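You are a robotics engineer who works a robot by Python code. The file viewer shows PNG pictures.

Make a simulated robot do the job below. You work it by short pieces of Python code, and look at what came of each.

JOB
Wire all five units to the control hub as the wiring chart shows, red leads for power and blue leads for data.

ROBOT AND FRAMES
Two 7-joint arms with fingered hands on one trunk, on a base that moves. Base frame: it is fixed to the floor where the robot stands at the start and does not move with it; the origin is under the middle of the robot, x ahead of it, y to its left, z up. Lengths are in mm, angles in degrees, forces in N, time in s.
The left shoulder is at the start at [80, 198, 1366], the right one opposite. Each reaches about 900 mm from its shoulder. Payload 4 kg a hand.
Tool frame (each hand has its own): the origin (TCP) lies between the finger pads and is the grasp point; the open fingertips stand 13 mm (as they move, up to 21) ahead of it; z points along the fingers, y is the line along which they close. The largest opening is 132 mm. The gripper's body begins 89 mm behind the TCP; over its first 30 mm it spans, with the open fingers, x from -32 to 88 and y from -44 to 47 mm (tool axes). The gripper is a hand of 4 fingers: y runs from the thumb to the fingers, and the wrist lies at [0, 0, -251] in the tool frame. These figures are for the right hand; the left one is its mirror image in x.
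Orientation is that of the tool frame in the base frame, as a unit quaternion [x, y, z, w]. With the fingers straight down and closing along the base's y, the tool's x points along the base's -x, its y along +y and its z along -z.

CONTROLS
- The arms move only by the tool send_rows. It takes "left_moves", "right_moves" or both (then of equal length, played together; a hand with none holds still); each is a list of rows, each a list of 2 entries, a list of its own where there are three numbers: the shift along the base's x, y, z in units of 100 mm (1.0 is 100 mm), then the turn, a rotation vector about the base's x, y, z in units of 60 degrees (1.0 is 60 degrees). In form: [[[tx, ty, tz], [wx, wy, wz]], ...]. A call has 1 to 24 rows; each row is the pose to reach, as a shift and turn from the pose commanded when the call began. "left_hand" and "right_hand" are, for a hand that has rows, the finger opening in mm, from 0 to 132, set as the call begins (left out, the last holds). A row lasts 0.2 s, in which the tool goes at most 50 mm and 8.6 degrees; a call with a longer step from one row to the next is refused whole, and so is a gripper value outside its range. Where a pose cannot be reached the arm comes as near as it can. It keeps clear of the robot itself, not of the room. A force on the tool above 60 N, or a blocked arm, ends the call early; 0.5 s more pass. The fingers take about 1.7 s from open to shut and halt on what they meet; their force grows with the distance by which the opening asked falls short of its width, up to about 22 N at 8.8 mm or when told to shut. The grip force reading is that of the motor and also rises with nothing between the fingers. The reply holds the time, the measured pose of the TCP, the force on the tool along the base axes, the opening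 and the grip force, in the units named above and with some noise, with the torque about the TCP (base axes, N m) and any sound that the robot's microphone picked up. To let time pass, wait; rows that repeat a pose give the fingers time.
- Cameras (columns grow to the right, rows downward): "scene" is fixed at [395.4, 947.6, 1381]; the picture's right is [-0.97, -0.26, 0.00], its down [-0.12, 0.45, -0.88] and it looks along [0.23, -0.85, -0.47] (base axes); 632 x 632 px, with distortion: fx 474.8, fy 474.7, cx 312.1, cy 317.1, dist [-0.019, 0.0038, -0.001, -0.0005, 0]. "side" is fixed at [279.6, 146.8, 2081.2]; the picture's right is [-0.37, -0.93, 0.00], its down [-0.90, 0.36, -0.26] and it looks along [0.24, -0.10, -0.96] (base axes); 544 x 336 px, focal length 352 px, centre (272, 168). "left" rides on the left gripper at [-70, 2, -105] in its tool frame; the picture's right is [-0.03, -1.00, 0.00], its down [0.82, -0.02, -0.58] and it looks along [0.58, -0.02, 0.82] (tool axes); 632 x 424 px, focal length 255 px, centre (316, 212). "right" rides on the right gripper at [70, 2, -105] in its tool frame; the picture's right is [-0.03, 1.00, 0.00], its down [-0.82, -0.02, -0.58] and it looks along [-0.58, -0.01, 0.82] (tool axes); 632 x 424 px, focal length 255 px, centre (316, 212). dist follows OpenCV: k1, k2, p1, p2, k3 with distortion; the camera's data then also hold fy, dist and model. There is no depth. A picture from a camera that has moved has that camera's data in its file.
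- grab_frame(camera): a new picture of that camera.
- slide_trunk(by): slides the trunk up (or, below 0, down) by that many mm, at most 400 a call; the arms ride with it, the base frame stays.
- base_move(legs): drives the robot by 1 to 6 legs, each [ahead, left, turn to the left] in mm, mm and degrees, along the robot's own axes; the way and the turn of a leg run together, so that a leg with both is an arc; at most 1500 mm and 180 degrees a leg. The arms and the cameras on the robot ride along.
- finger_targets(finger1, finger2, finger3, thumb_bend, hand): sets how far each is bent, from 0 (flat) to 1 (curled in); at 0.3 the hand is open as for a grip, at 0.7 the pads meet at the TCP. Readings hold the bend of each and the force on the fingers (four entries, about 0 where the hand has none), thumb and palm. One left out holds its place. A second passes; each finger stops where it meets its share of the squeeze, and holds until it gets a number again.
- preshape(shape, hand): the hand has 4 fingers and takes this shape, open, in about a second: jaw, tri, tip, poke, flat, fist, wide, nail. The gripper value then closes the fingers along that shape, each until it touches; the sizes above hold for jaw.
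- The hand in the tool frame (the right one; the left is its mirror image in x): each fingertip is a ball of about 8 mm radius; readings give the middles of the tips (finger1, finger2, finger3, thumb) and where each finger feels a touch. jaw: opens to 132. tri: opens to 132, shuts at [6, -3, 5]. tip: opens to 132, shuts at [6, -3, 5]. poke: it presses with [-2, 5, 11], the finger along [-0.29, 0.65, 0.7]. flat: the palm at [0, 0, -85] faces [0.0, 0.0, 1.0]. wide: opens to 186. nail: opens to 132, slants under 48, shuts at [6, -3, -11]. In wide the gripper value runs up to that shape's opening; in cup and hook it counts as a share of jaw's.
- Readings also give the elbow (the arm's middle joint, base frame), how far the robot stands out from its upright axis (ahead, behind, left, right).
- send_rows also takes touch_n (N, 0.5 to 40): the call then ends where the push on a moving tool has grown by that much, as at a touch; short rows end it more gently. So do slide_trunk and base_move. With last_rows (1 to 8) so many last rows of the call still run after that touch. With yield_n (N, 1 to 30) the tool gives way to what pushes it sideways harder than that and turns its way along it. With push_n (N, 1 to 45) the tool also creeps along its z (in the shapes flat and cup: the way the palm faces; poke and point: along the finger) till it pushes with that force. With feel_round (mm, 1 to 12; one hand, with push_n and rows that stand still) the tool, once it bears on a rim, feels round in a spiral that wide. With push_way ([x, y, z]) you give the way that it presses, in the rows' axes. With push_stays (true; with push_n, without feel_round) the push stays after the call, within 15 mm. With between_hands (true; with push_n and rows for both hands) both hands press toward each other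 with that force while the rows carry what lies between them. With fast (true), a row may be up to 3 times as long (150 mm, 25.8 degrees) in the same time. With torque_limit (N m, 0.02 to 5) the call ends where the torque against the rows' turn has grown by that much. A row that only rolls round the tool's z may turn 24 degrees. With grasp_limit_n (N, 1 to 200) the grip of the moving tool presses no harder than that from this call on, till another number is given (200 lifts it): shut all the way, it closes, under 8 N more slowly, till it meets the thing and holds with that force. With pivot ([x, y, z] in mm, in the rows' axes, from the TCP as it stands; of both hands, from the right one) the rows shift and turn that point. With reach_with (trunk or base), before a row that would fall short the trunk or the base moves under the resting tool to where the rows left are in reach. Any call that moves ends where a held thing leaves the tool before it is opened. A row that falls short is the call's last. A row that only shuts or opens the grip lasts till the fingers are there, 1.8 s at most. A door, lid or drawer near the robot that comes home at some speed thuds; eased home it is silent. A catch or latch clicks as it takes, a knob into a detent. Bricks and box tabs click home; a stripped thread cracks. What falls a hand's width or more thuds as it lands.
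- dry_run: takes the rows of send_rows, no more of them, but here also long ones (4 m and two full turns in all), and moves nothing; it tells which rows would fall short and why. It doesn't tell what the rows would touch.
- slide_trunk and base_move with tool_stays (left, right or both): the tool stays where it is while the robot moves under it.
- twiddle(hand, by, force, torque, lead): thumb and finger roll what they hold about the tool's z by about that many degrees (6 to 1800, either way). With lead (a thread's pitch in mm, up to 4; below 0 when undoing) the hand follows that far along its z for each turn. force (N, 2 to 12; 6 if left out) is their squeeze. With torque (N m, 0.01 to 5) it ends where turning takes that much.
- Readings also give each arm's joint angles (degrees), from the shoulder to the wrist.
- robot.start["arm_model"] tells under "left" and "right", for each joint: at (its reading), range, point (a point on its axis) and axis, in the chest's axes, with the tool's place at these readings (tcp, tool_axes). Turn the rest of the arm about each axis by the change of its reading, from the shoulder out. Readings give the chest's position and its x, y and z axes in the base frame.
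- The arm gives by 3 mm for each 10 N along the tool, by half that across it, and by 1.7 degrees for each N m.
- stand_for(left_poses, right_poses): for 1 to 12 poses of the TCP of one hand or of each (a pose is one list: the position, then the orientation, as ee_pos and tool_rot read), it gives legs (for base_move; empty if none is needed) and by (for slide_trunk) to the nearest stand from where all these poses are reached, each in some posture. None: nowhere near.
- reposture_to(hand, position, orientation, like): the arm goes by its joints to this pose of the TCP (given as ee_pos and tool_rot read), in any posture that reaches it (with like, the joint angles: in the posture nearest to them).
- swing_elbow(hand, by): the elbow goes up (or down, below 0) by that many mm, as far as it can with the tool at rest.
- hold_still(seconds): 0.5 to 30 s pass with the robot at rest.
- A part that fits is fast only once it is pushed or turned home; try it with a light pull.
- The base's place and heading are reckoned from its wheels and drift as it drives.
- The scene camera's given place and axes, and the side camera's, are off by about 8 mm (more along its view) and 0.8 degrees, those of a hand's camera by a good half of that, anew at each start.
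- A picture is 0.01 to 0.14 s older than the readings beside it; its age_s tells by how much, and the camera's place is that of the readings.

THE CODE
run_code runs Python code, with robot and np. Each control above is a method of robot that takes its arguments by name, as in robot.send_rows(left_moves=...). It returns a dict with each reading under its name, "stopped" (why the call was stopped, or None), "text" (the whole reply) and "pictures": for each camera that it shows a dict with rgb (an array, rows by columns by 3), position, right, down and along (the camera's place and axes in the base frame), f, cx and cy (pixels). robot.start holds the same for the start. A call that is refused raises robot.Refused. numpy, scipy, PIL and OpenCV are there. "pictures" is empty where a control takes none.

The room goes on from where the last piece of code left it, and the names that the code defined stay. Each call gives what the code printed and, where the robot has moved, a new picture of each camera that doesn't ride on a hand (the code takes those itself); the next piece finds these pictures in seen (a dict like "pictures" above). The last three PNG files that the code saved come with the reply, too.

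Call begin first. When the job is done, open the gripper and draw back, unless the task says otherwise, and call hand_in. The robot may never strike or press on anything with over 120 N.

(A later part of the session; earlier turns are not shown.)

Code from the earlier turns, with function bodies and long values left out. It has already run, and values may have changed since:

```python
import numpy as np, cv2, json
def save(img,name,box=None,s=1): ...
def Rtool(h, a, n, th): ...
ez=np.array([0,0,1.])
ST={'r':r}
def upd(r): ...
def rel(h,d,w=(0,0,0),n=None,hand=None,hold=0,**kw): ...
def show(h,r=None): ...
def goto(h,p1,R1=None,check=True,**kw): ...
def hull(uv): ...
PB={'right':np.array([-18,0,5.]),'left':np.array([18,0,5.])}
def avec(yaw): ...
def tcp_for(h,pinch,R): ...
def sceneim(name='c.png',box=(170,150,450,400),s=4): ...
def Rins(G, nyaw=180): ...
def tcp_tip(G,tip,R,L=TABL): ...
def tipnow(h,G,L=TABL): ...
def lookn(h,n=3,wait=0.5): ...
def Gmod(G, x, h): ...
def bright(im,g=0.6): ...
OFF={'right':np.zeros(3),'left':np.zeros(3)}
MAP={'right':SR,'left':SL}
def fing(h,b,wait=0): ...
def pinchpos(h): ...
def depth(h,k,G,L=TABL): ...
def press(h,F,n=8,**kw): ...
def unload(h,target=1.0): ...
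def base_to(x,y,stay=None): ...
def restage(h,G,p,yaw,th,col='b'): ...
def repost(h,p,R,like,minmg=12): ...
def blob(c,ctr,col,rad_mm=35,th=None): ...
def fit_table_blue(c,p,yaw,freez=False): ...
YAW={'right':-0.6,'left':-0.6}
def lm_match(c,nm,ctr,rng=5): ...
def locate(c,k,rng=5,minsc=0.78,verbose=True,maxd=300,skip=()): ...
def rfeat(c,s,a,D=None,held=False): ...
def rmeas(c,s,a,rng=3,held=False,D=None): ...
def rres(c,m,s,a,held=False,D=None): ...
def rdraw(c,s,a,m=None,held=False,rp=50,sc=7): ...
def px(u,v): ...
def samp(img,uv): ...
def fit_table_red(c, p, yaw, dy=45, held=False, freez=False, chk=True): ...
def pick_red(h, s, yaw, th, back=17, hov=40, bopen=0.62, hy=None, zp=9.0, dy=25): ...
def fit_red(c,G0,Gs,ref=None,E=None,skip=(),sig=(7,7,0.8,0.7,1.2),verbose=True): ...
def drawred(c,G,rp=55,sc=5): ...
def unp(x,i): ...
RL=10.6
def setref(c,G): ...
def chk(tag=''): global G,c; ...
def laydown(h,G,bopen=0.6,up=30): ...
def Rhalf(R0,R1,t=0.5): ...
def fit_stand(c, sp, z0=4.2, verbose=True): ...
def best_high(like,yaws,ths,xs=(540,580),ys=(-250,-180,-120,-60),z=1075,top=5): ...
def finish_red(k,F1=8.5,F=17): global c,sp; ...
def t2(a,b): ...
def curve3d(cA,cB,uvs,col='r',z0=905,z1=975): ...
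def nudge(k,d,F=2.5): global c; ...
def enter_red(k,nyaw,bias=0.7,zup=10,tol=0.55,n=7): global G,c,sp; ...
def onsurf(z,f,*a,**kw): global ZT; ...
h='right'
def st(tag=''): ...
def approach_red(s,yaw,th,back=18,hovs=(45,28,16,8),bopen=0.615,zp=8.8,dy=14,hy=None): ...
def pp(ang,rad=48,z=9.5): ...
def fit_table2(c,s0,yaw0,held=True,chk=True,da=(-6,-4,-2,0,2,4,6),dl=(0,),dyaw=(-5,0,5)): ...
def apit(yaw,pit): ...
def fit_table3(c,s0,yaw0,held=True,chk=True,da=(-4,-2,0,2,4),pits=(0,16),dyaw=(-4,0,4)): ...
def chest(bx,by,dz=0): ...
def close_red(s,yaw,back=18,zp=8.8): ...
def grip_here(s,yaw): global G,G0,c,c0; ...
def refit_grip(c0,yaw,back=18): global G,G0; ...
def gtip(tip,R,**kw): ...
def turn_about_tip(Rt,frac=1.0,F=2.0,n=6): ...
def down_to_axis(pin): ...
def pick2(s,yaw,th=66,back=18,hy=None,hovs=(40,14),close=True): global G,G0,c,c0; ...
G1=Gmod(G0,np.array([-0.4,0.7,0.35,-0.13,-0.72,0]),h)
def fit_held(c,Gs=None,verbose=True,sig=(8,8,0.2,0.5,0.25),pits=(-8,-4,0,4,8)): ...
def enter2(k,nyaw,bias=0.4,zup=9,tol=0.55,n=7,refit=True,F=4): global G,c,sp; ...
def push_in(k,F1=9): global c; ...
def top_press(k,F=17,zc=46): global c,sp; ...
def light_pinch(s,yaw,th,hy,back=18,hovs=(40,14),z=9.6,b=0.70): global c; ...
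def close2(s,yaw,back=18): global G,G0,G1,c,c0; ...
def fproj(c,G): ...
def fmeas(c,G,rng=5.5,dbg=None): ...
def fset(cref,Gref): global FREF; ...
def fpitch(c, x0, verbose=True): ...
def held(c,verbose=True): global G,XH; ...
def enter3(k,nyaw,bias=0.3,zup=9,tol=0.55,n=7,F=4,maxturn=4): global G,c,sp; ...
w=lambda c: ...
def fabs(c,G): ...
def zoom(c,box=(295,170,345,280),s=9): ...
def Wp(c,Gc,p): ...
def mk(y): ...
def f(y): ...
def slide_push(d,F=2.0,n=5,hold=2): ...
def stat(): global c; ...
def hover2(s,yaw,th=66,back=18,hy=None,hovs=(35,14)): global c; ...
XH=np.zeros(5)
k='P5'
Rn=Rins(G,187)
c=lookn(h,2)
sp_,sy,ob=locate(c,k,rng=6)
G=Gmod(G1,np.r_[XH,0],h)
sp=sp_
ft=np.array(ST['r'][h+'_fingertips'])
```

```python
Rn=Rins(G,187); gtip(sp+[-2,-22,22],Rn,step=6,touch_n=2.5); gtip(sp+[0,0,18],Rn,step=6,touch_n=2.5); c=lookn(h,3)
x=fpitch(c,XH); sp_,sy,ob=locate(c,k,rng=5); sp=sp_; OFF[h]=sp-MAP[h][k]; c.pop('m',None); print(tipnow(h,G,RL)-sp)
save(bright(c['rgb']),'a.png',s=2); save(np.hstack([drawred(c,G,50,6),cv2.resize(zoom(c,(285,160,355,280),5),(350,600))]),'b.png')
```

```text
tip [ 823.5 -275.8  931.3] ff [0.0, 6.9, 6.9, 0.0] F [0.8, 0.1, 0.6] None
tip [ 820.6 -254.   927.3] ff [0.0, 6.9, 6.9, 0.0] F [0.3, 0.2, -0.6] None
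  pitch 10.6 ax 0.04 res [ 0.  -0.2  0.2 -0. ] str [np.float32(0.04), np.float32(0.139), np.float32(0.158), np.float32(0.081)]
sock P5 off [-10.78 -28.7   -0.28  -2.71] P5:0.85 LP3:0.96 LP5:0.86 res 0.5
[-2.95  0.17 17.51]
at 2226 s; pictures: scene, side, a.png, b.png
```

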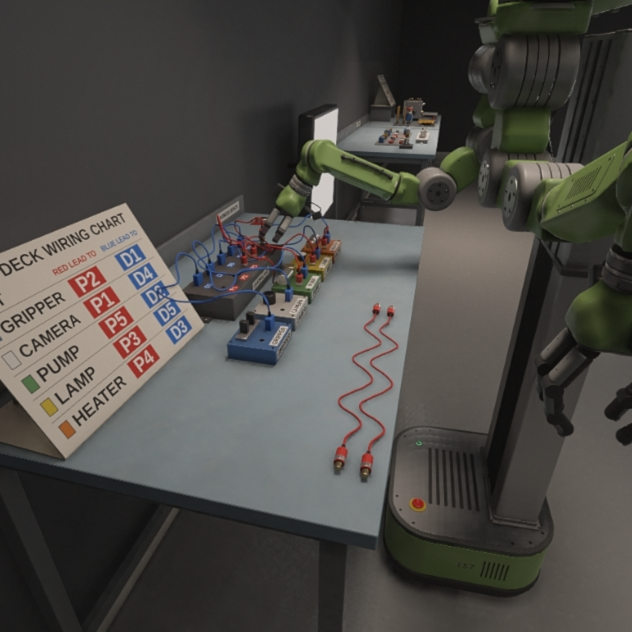

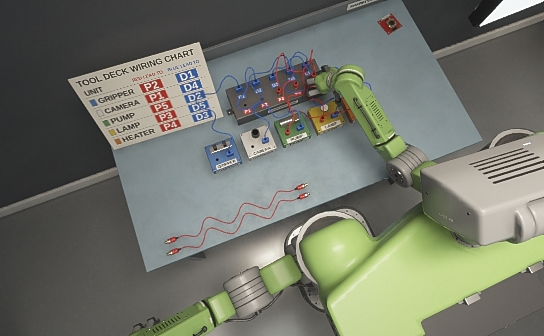

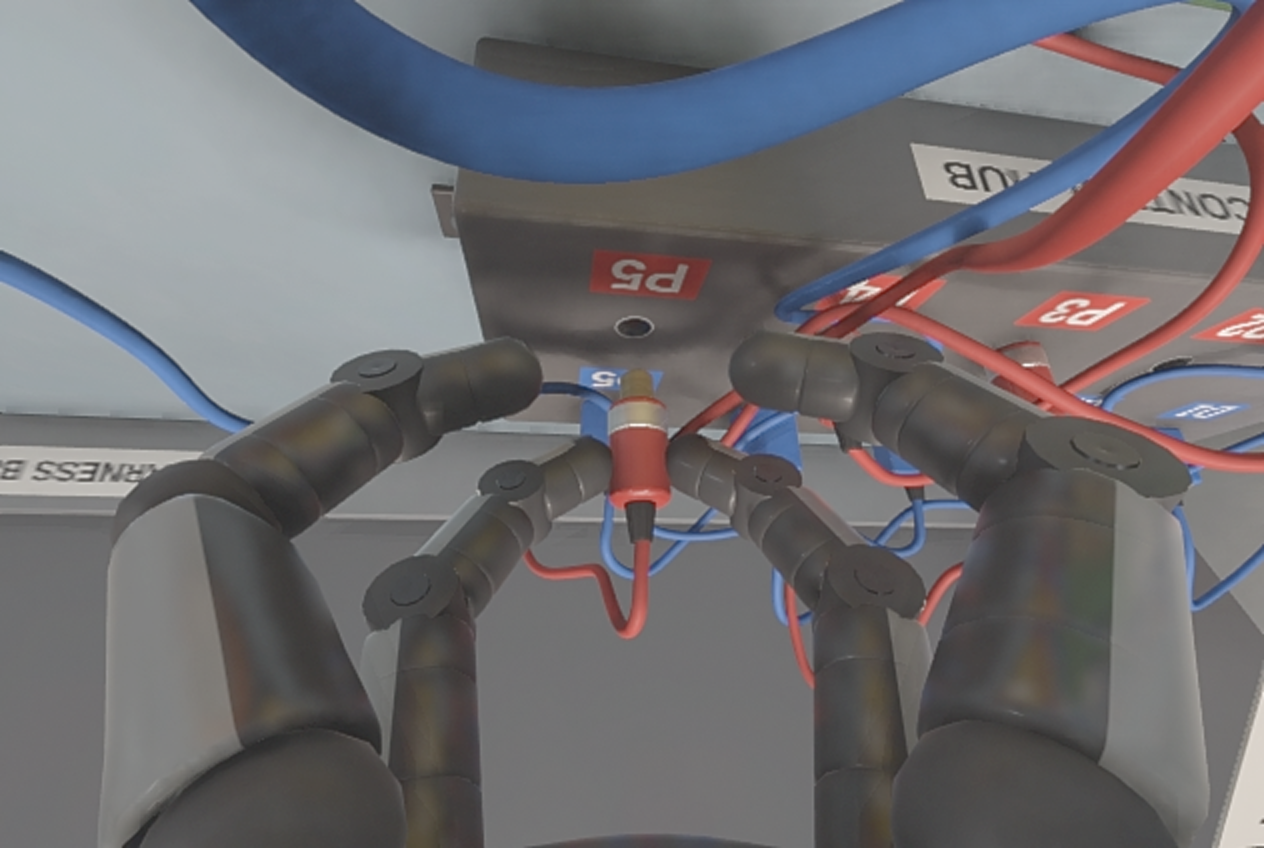

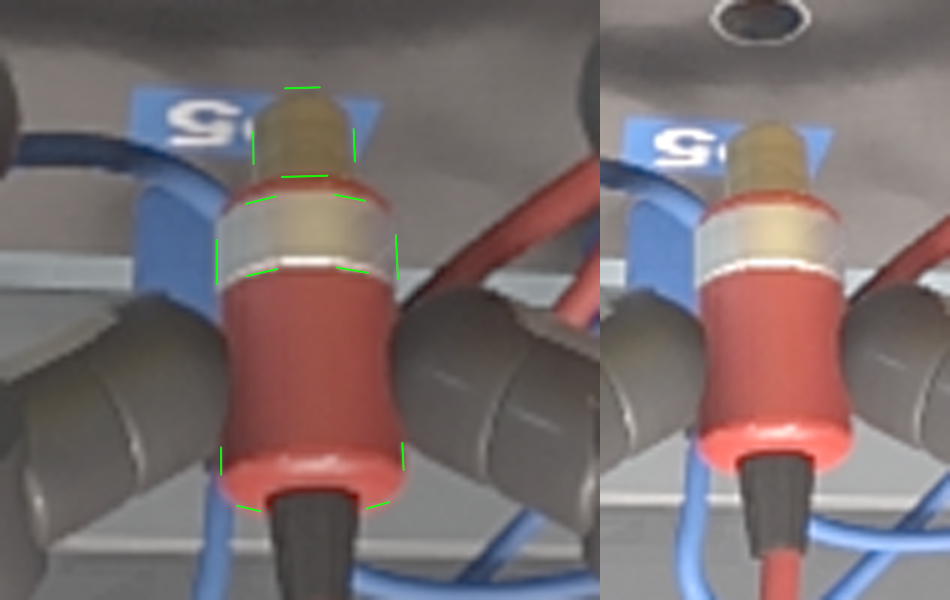

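```python
XH[0]=10.2; G=Gmod(G1,np.r_[XH,0],h)
def align(k,nyaw,zup,bias=0.3,tol=0.5,n=5):
    global c,sp
    for it in range(n):
        c=lookn(h,2); sp_,sy,ob=locate(c,k,minsc=0.7,verbose=False); nm=[o[0] for o in ob]
        if len(ob): sp=sp_; OFF[h]=sp-MAP[h][k]
        e=tipnow(h,G,RL)-sp-bias*avec(nyaw); print('  err',e.round(1),nm)
        if it==n-1 or (np.linalg.norm(e[:2])<tol and abs(e[2]-zup)<2): break
        d=-e+[0,0,zup]
        if np.linalg.norm(e[:2])<3: d[:2]*=0.75
        if abs(d[2])<1.5: d[2]=0
        rel(h,d,n=max(2,int(np.linalg.norm(d)/8)+1))
    return e
align(k,187,16)
rel(h,[0,0,-7],n=3); c=lookn(h,3); sp_,sy,ob=locate(c,k,minsc=0.7); print(tipnow(h,G,RL)-sp,tipnow(h,G,RL)-sp_); x=fpitch(c,XH); st()
save(bright(c['rgb']),'a.png',s=1.5); save(drawred(c,G,50,6),'b.png')
```

```text
err [-2.9  0.2 17.5] ['P2', 'P5', 'LP3']
  err [-0.4  0.2 18.2] ['P2', 'P5', 'LP3', 'LP5']
  err [ 0.   0.7 15.6] ['P2', 'P5', 'LP3', 'LP5']
  err [ 0.3 -0.1 15.8] ['P2', 'P5', 'LP3', 'LP5']
sock P5 off [-11.36 -26.6   -0.21  -2.7 ] P2:0.71 P5:0.87 LP3:0.95 res 0.5
[-1.39  0.51  8.29] [-0.41 -0.66  8.93]
  pitch 11.9 ax 0.14 res [ 0.  -0.2  0.1  0. ] str [np.float32(0.032), np.float32(0.144), np.float32(0.161), np.float32(0.082)]
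 [ 804. -255.  940.] ff [0.0, 6.9, 6.9, 0.0] F None None
at 2231 s; pictures: scene, side, a.png, b.png
```

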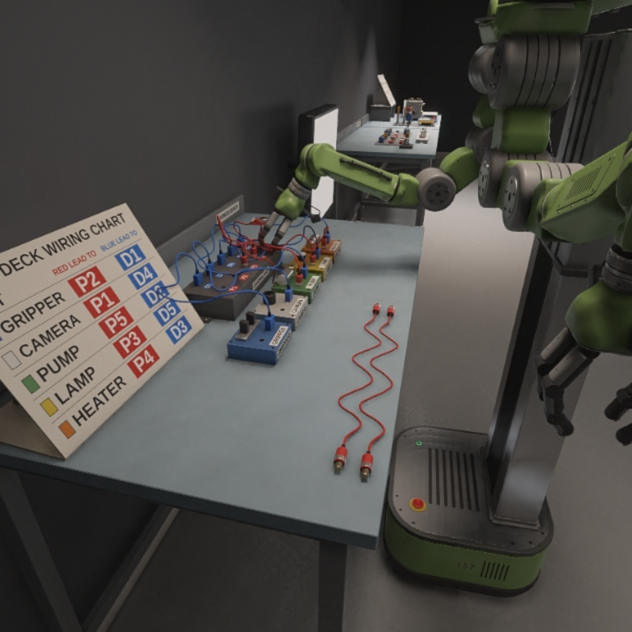

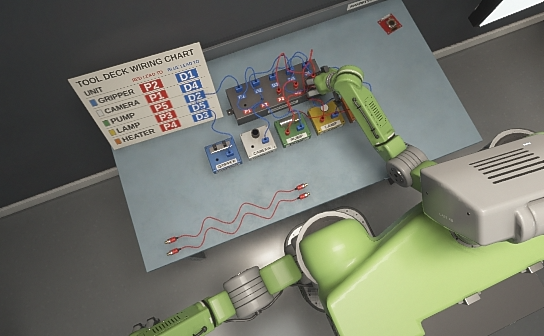

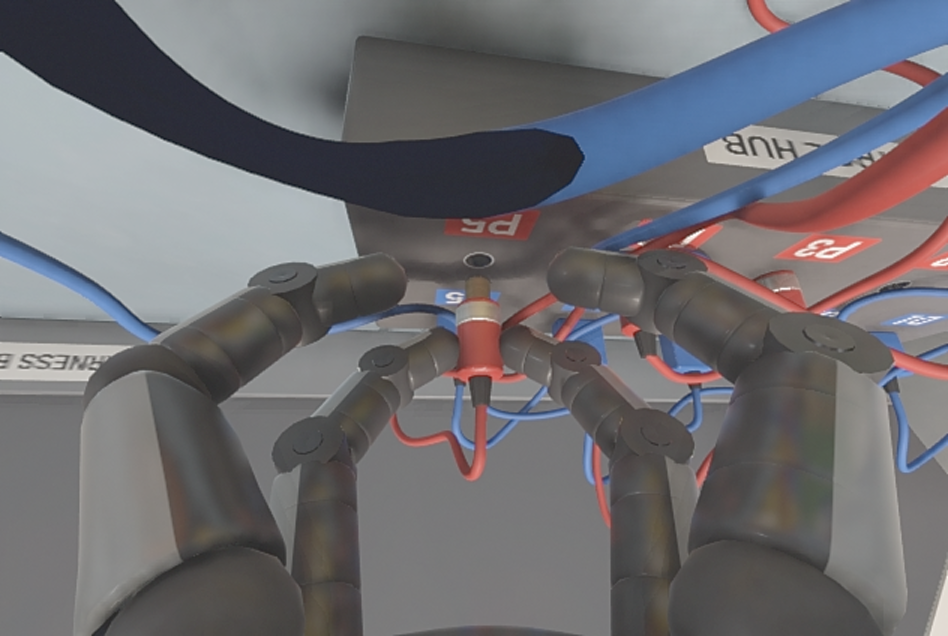

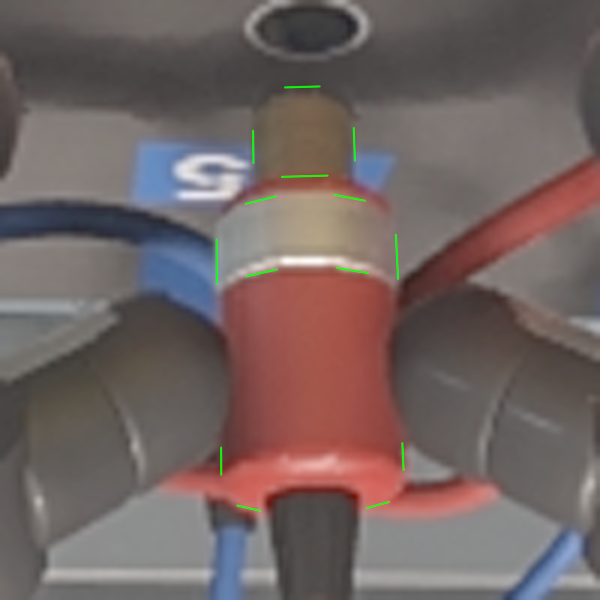

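```python
XH[0]=11; G=Gmod(G1,np.r_[XH,0],h)
e=align(k,187,8,bias=0.2,tol=0.5,n=5); im1=drawred(c,G,50,5)
if np.linalg.norm(e[:2])<1.0:
    press(h,4,n=14); e,c,sp_=depth(h,k,G,RL); save(np.hstack([im1,drawred(c,G,50,5)]),'b.png'); save(stat(),'a.png'); save(bright(c['rgb']),'c.png',s=1.3)
```

```text
err [-0.6 -0.7  9. ] ['P2', 'P5', 'LP3']
  err [-0.6  0.   8.3] ['P5', 'LP3']
  err [0.6 0.1 8.6] ['P5', 'LP3', 'LP5']
  err [0.9 0.1 8.5] ['P5', 'LP3', 'LP5']
  err [-0.1  0.7  8.7] ['P2', 'P5', 'LP3']
  press 4 None ['stops so far: 1']
  tip-sock [-1.28 -0.26 -0.95] F [-0.62, -0.52, 3.75] ff [0.0, 7.2, 7.7, 0.1, 0.0, 0.1] n 0
pinch [-1.7 -0.3 26.4] [0.0, 7.3, 7.7, 0.0] [-0.73, -0.03, 4.01] [[-18.2, 14.0, 3.7], [-17.7, -13.7, 4.0]]
at 2240 s; pictures: scene, side, b.png, a.png, c.png
```

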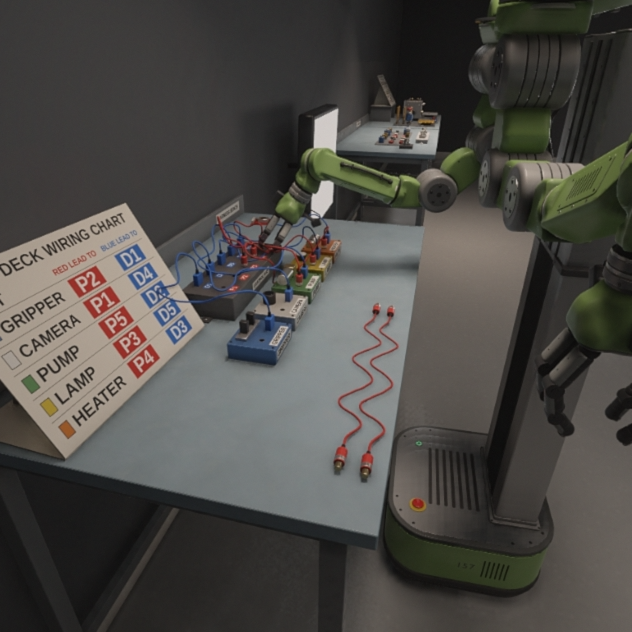

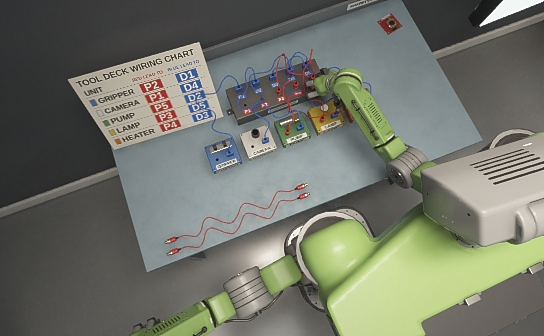

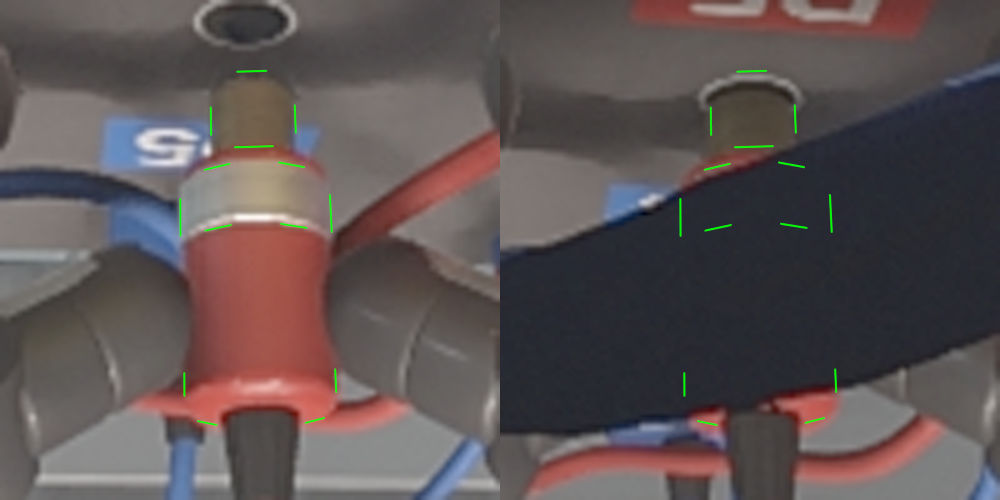

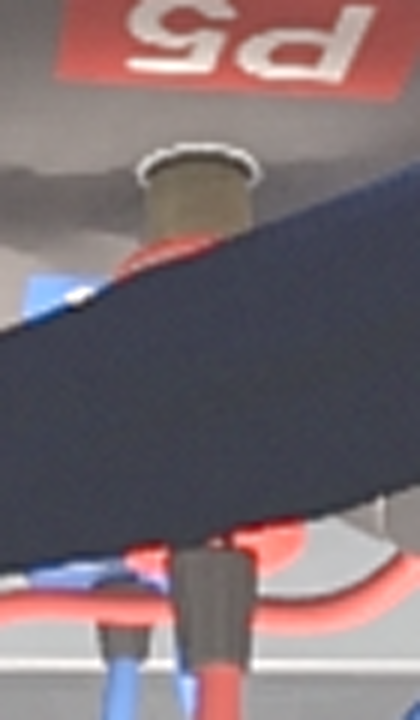

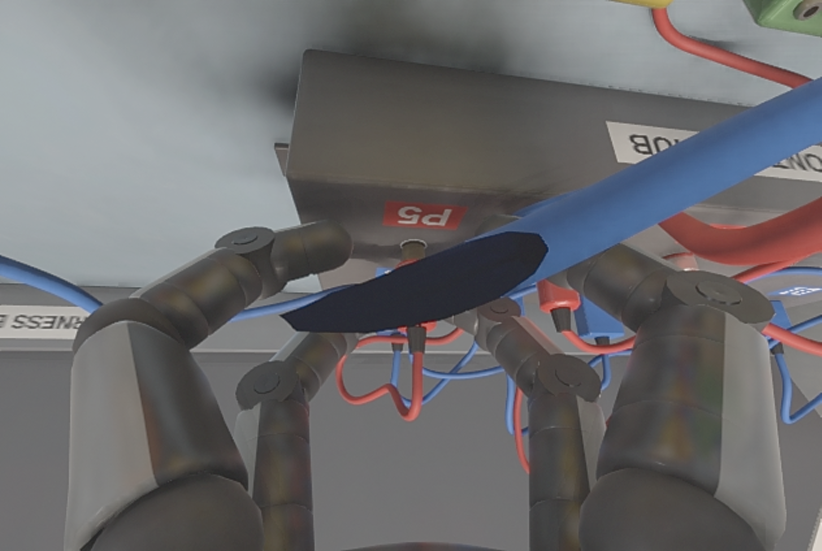

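```python
ims=[]
slide_push(1.0*avec(187),F=3.5,n=3,hold=5); ims.append(stat())
save(np.hstack(ims),'a.png')
```

```text
pinch [-1.3 -0.  25.2] [0.1, 7.2, 8.1, 0.0] [-0.33, -0.36, 3.63] [[-18.2, 14.0, 3.7], [-17.7, -13.7, 4.0]]
at 2242 s; pictures: scene, side, a.png
```

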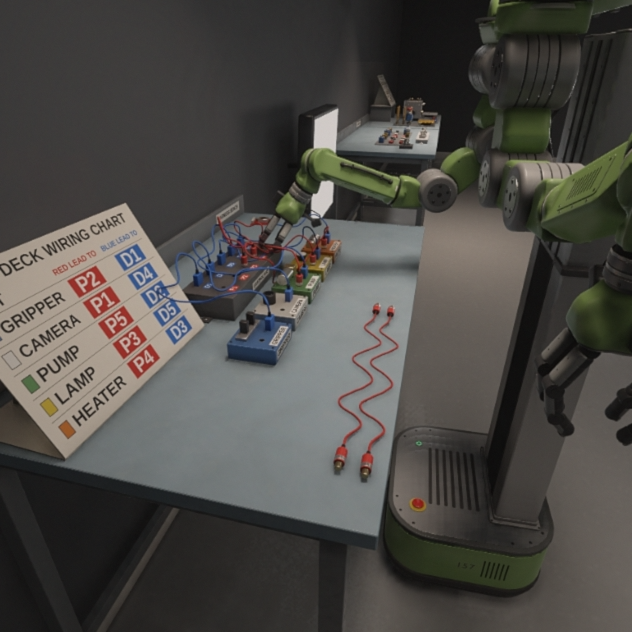

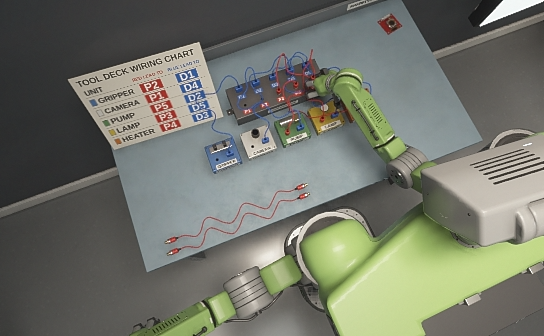

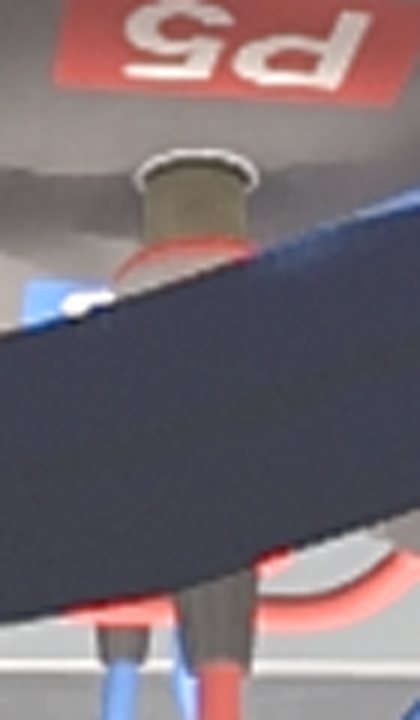

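```python
ims=[]
press(h,6,n=8); ims.append(stat())
save(np.hstack(ims),'a.png'); sceneim('c.png',(225,205,305,285),10)
```

```text
press 6 None ['stops so far: 1']
pinch [-3.  -0.3 24.7] [0.1, 8.2, 8.6, 0.0] [-1.35, -0.11, 6.61] [[-18.2, 14.0, 3.7], [-17.7, -13.7, 4.0]]
at 2245 s; pictures: scene, side, a.png, c.png
```

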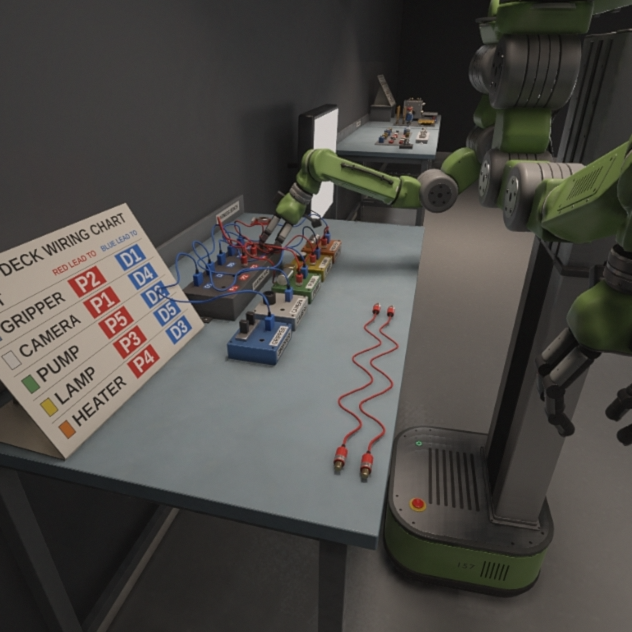

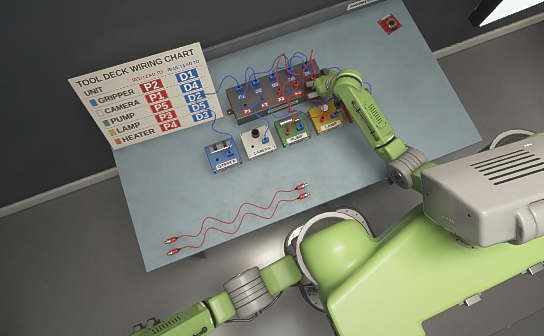

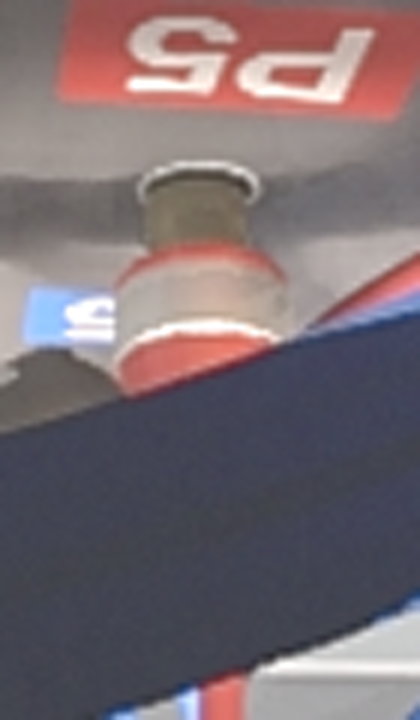

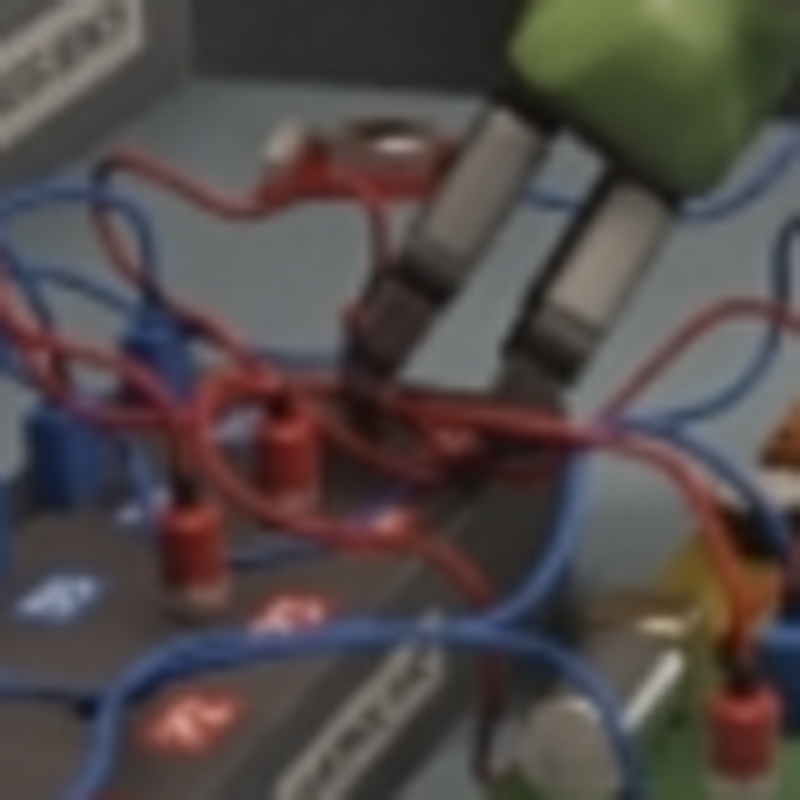

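```python
ims=[]
unload(h,0.3); ims.append(stat())
rel(h,[0,0,1.5],n=2); ims.append(stat())
save(np.hstack(ims),'a.png')
```

```text
pinch [-2.6  0.9 27. ] [0.1, 7.4, 7.2, 0.1] [-0.23, -0.18, -0.36] [[-18.2, 14.0, 3.7], [-17.7, -13.7, 4.0]]
pinch [-2.3 -0.8 28.8] [0.0, 7.2, 7.2, 0.1] [-0.04, 0.02, -0.16] [[-18.2, 14.0, 3.7], [-17.7, -13.7, 4.0]]
at 2249 s; pictures: scene, side, a.png
```

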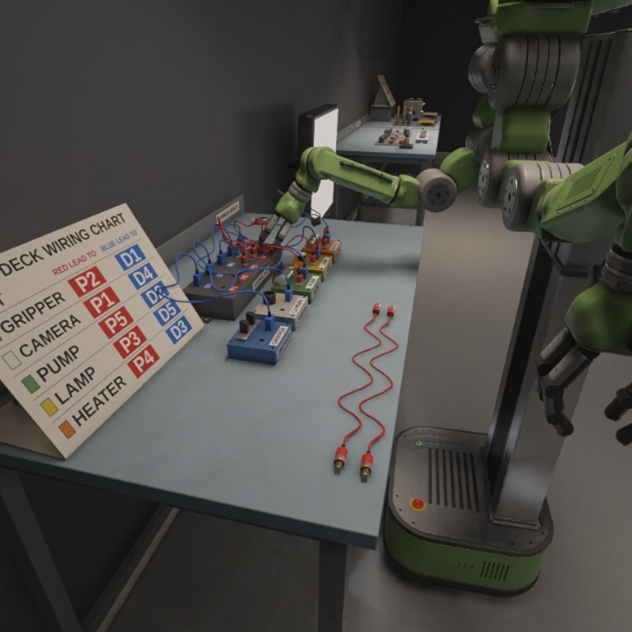

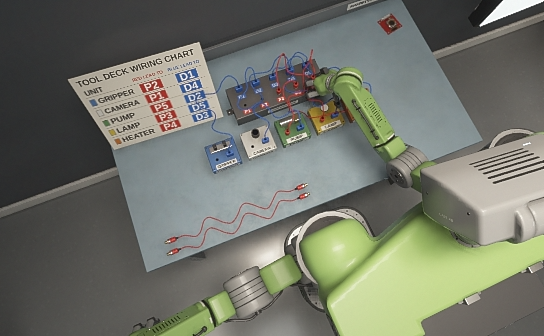

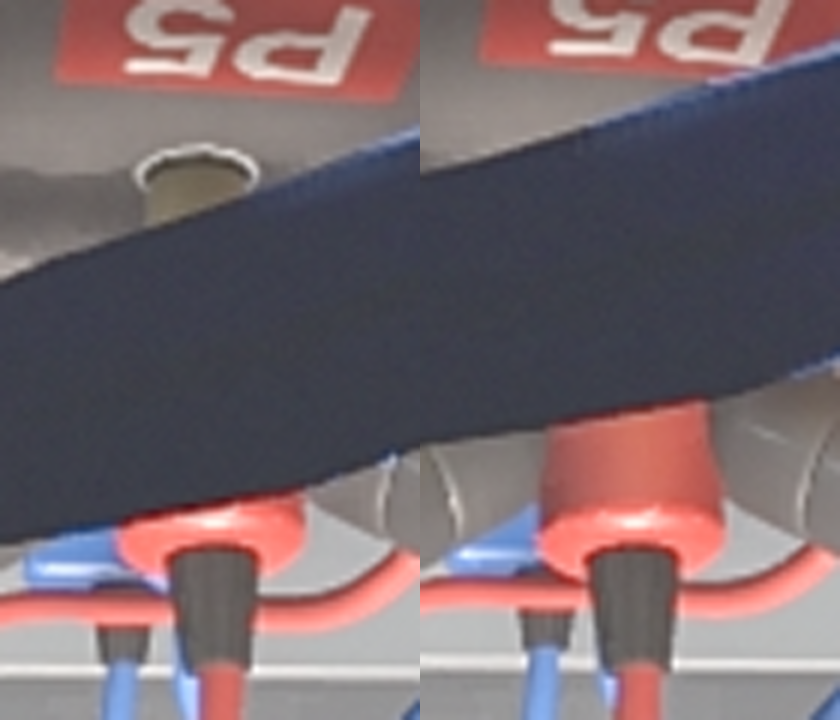

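```python
ims=[]
rel(h,1.3*avec(187),n=2); upd(robot.hold_still(seconds=0.5)); print(pinchpos(h)-sp)
press(h,3,n=8); ims.append(stat())
save(np.hstack(ims),'a.png')
```

```text
[-3.43  0.16 29.04]
  press 3 None ['stops so far: 1']
pinch [-4.3  0.  23.8] [0.0, 7.5, 7.5, 0.0] [-0.27, 0.08, 2.73] [[-18.2, 14.0, 3.7], [-17.7, -13.7, 4.0]]
at 2253 s; pictures: scene, side, a.png
```

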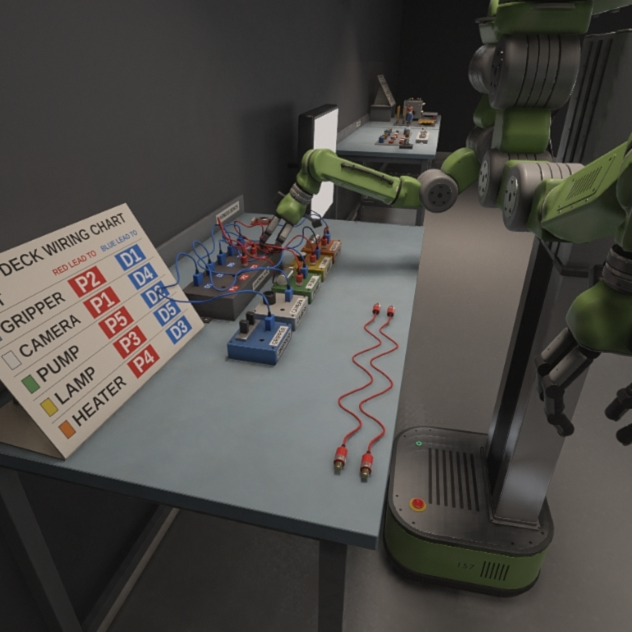

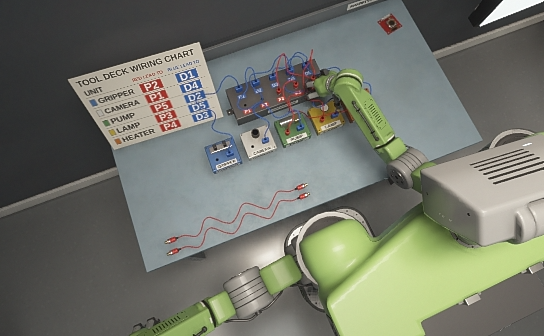

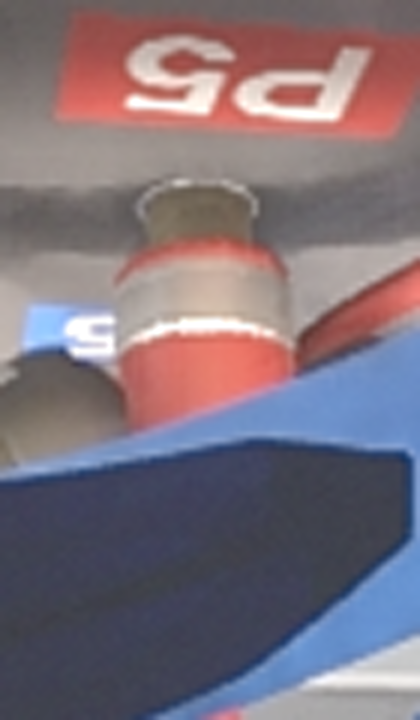

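```python
ims=[]
slide_push(-2.5*avec(187),F=3,n=4,hold=3); ims.append(stat())
press(h,6,n=6); ims.append(stat())
press(h,9,n=8); ims.append(stat())
save(np.hstack(ims),'a.png')
```

```text
pinch [-1.5 -0.3 23.4] [0.0, 7.5, 7.5, 0.0] [-0.93, -0.19, 2.73] [[-18.2, 14.0, 3.7], [-17.7, -13.7, 4.0]]
  press 6 None ['stops so far: 1']
pinch [-0.9  1.5 23.5] [0.0, 7.7, 7.9, 0.0] [-1.38, -0.59, 4.42] [[-18.2, 14.0, 3.7], [-17.7, -13.7, 4.0]]
  press 9 None ['stops so far: 1']
pinch [-1.5  0.7 20.8] [0.0, 8.4, 9.1, 0.0] [-0.47, -0.8, 8.65] [[-18.2, 14.0, 3.7], [-17.7, -13.7, 4.0]]
at 2259 s; pictures: scene, side, a.png
```

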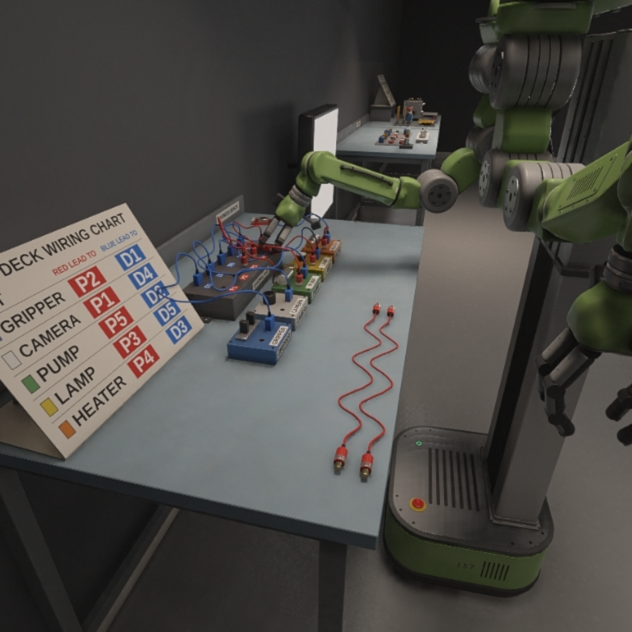

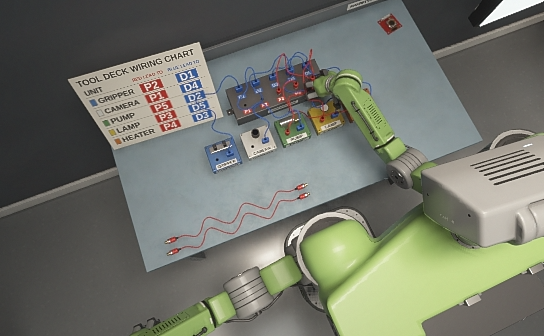

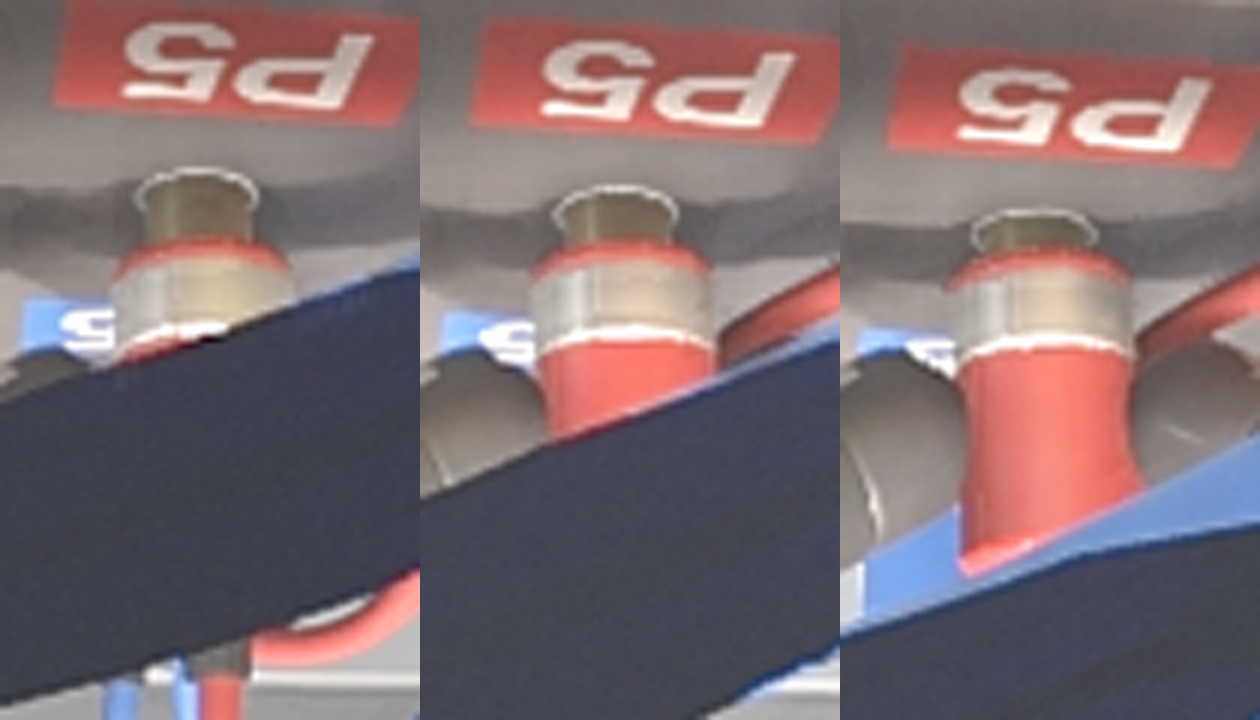

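```python
press(h,10,n=6); i0=stat()
unload(h); fing(h,0.665); fing(h,0.62,0.5); i1=stat()
R=Rtool(h,-ez,avec(187),65); goto(h,tcp_for(h,sp+[0,0,46],R),R,step=6,astep=2.5,touch_n=2); i2=stat(); save(np.hstack([i0,i1,i2]),'b.png'); save(bright(c['rgb']),'a.png',s=1.5)
```

```text
press 10 None ['stops so far: 1']
pinch [-1.6  0.5 19.3] [0.0, 8.6, 9.7, 0.1] [-0.68, -0.74, 9.68] [[-18.2, 14.0, 3.7], [-17.7, -13.7, 4.0]]
pinch [-2.5  1.3 19.7] [0.0, 0.1, 0.1, 0.1] [0.06, -0.1, 0.08] [[-17.5, 21.1, 4.7], [-18.1, -21.0, 5.3]]
pinch [ 1.7 -0.7 46. ] [0.0, 0.1, 0.0, 0.0] [-0.37, -0.2, -0.08] [[-17.5, 21.1, 4.7], [-18.1, -21.0, 5.3]]
at 2267 s; pictures: scene, side, b.png, a.png
```

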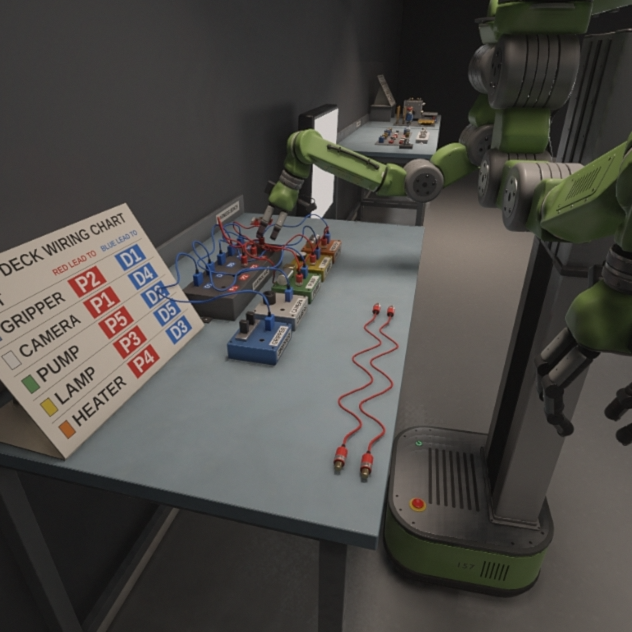

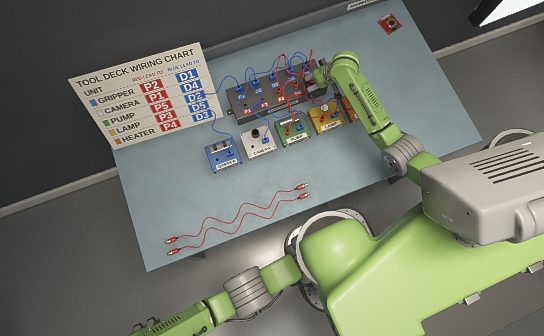

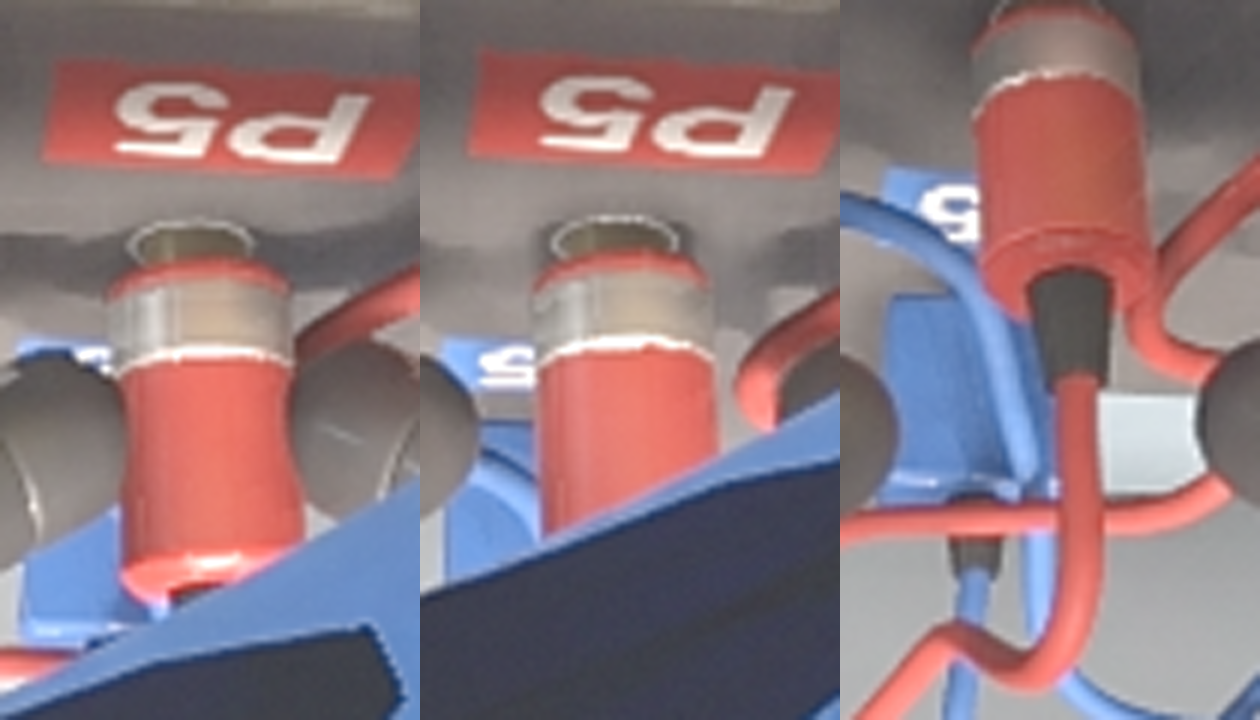

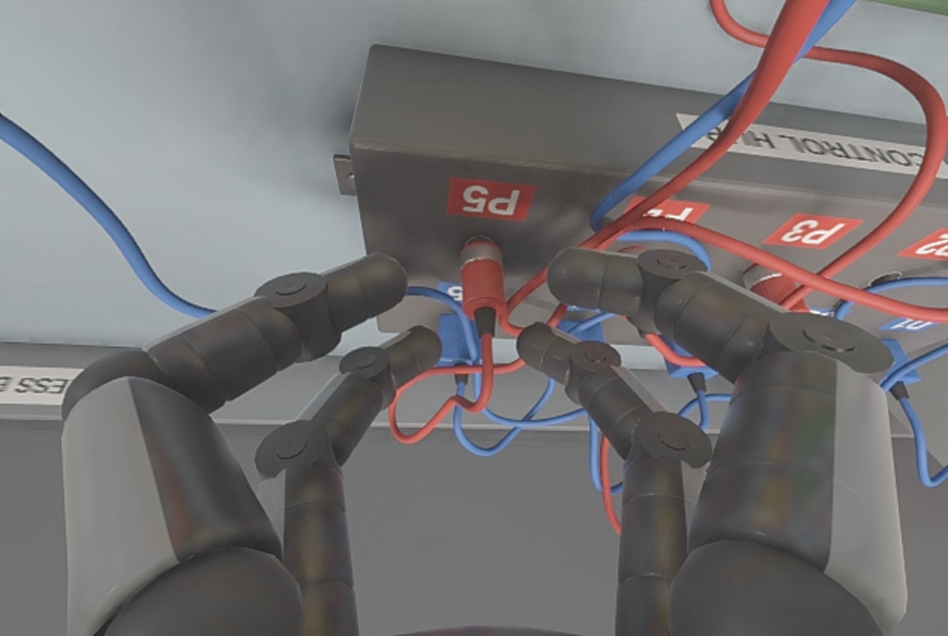

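```python
ok=top_press(k); save(bright(c['rgb']),'b.png',s=1.5)
```

```text
standing [-0.8  0.7  4.9] res [-0.  -0.7  0.1  0.2 -1.2 -0.   0.2 -0.1  0.3 -0.2 -0.8]
  stand [-0.85  0.74  4.92]
  over top [ 2.21 -1.78 45.98]
  over top [ 1.81 -1.18 46.08]
  press 5 None ['stops so far: 1']
  pinch [-0.9  -0.01 39.26]
  press 17 None ['heard: snap', 'stops so far: 1']
  pinch [-0.25 -0.75 31.63] [0.0, 6.5, 11.6, 0.0, 0.0, 0.1] [-0.03, -3.2, 16.13]
  standing [-2.  -1.3 -0.2] res [-0.3  0.1  0.1  0.3 -1.4 -0.1  0.  -0.4  0.  -0.2 -0.2]
seated True
at 2285 s; pictures: scene, side, a.png, b.png
```

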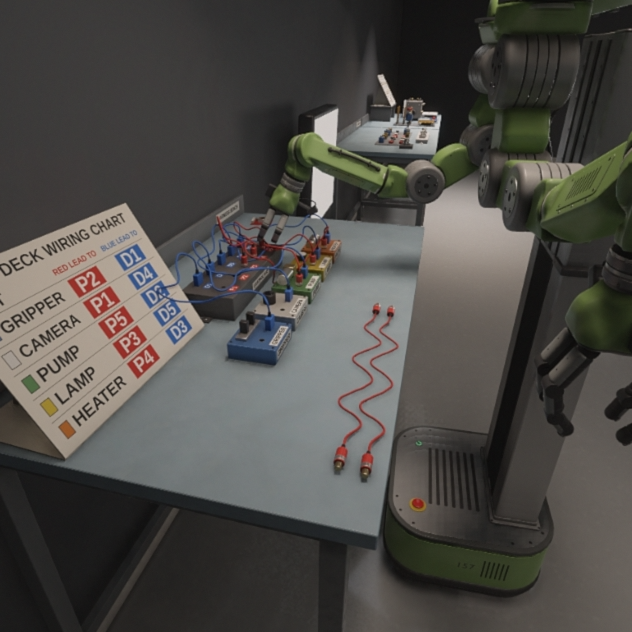

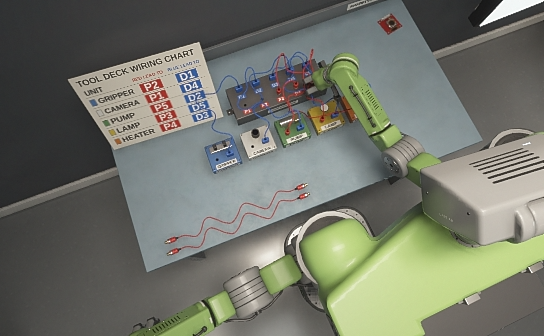

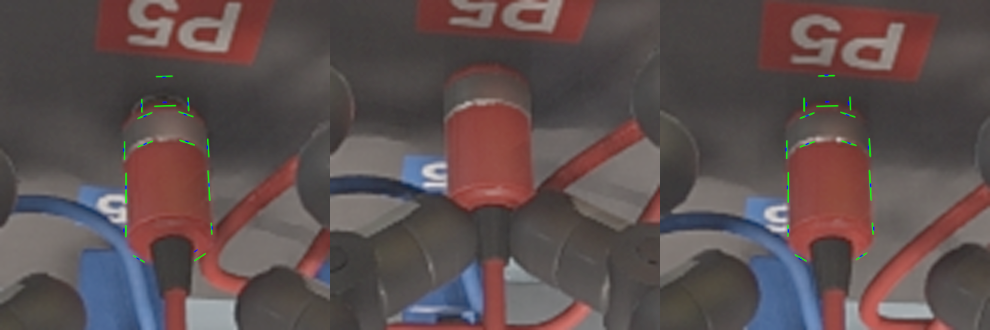

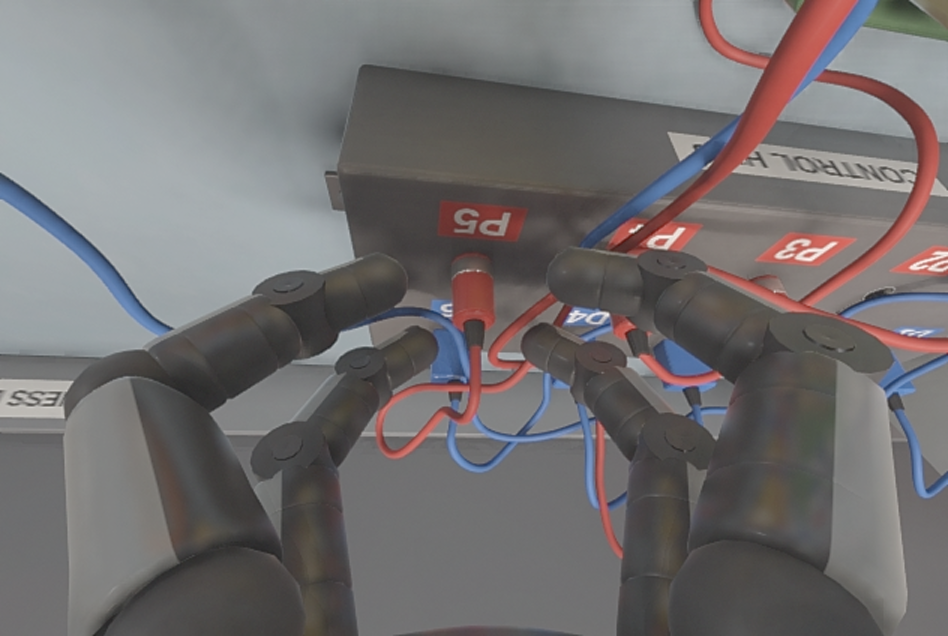

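```python
rel(h,[-14,-4,18],n=5,touch_n=2); rel(h,[-12,-10,30],n=5,touch_n=2); c=lookn(h,2); i1=bright(c['rgb']); st(); sceneim('b.png',(170,150,350,330),5)
save(i1,'a.png',s=1.5)
```

```text
[ 778. -269.  993.] ff [0.0, 0.0, 0.1, 0.0] F None None
at 2289 s; pictures: scene, side, b.png, a.png
```

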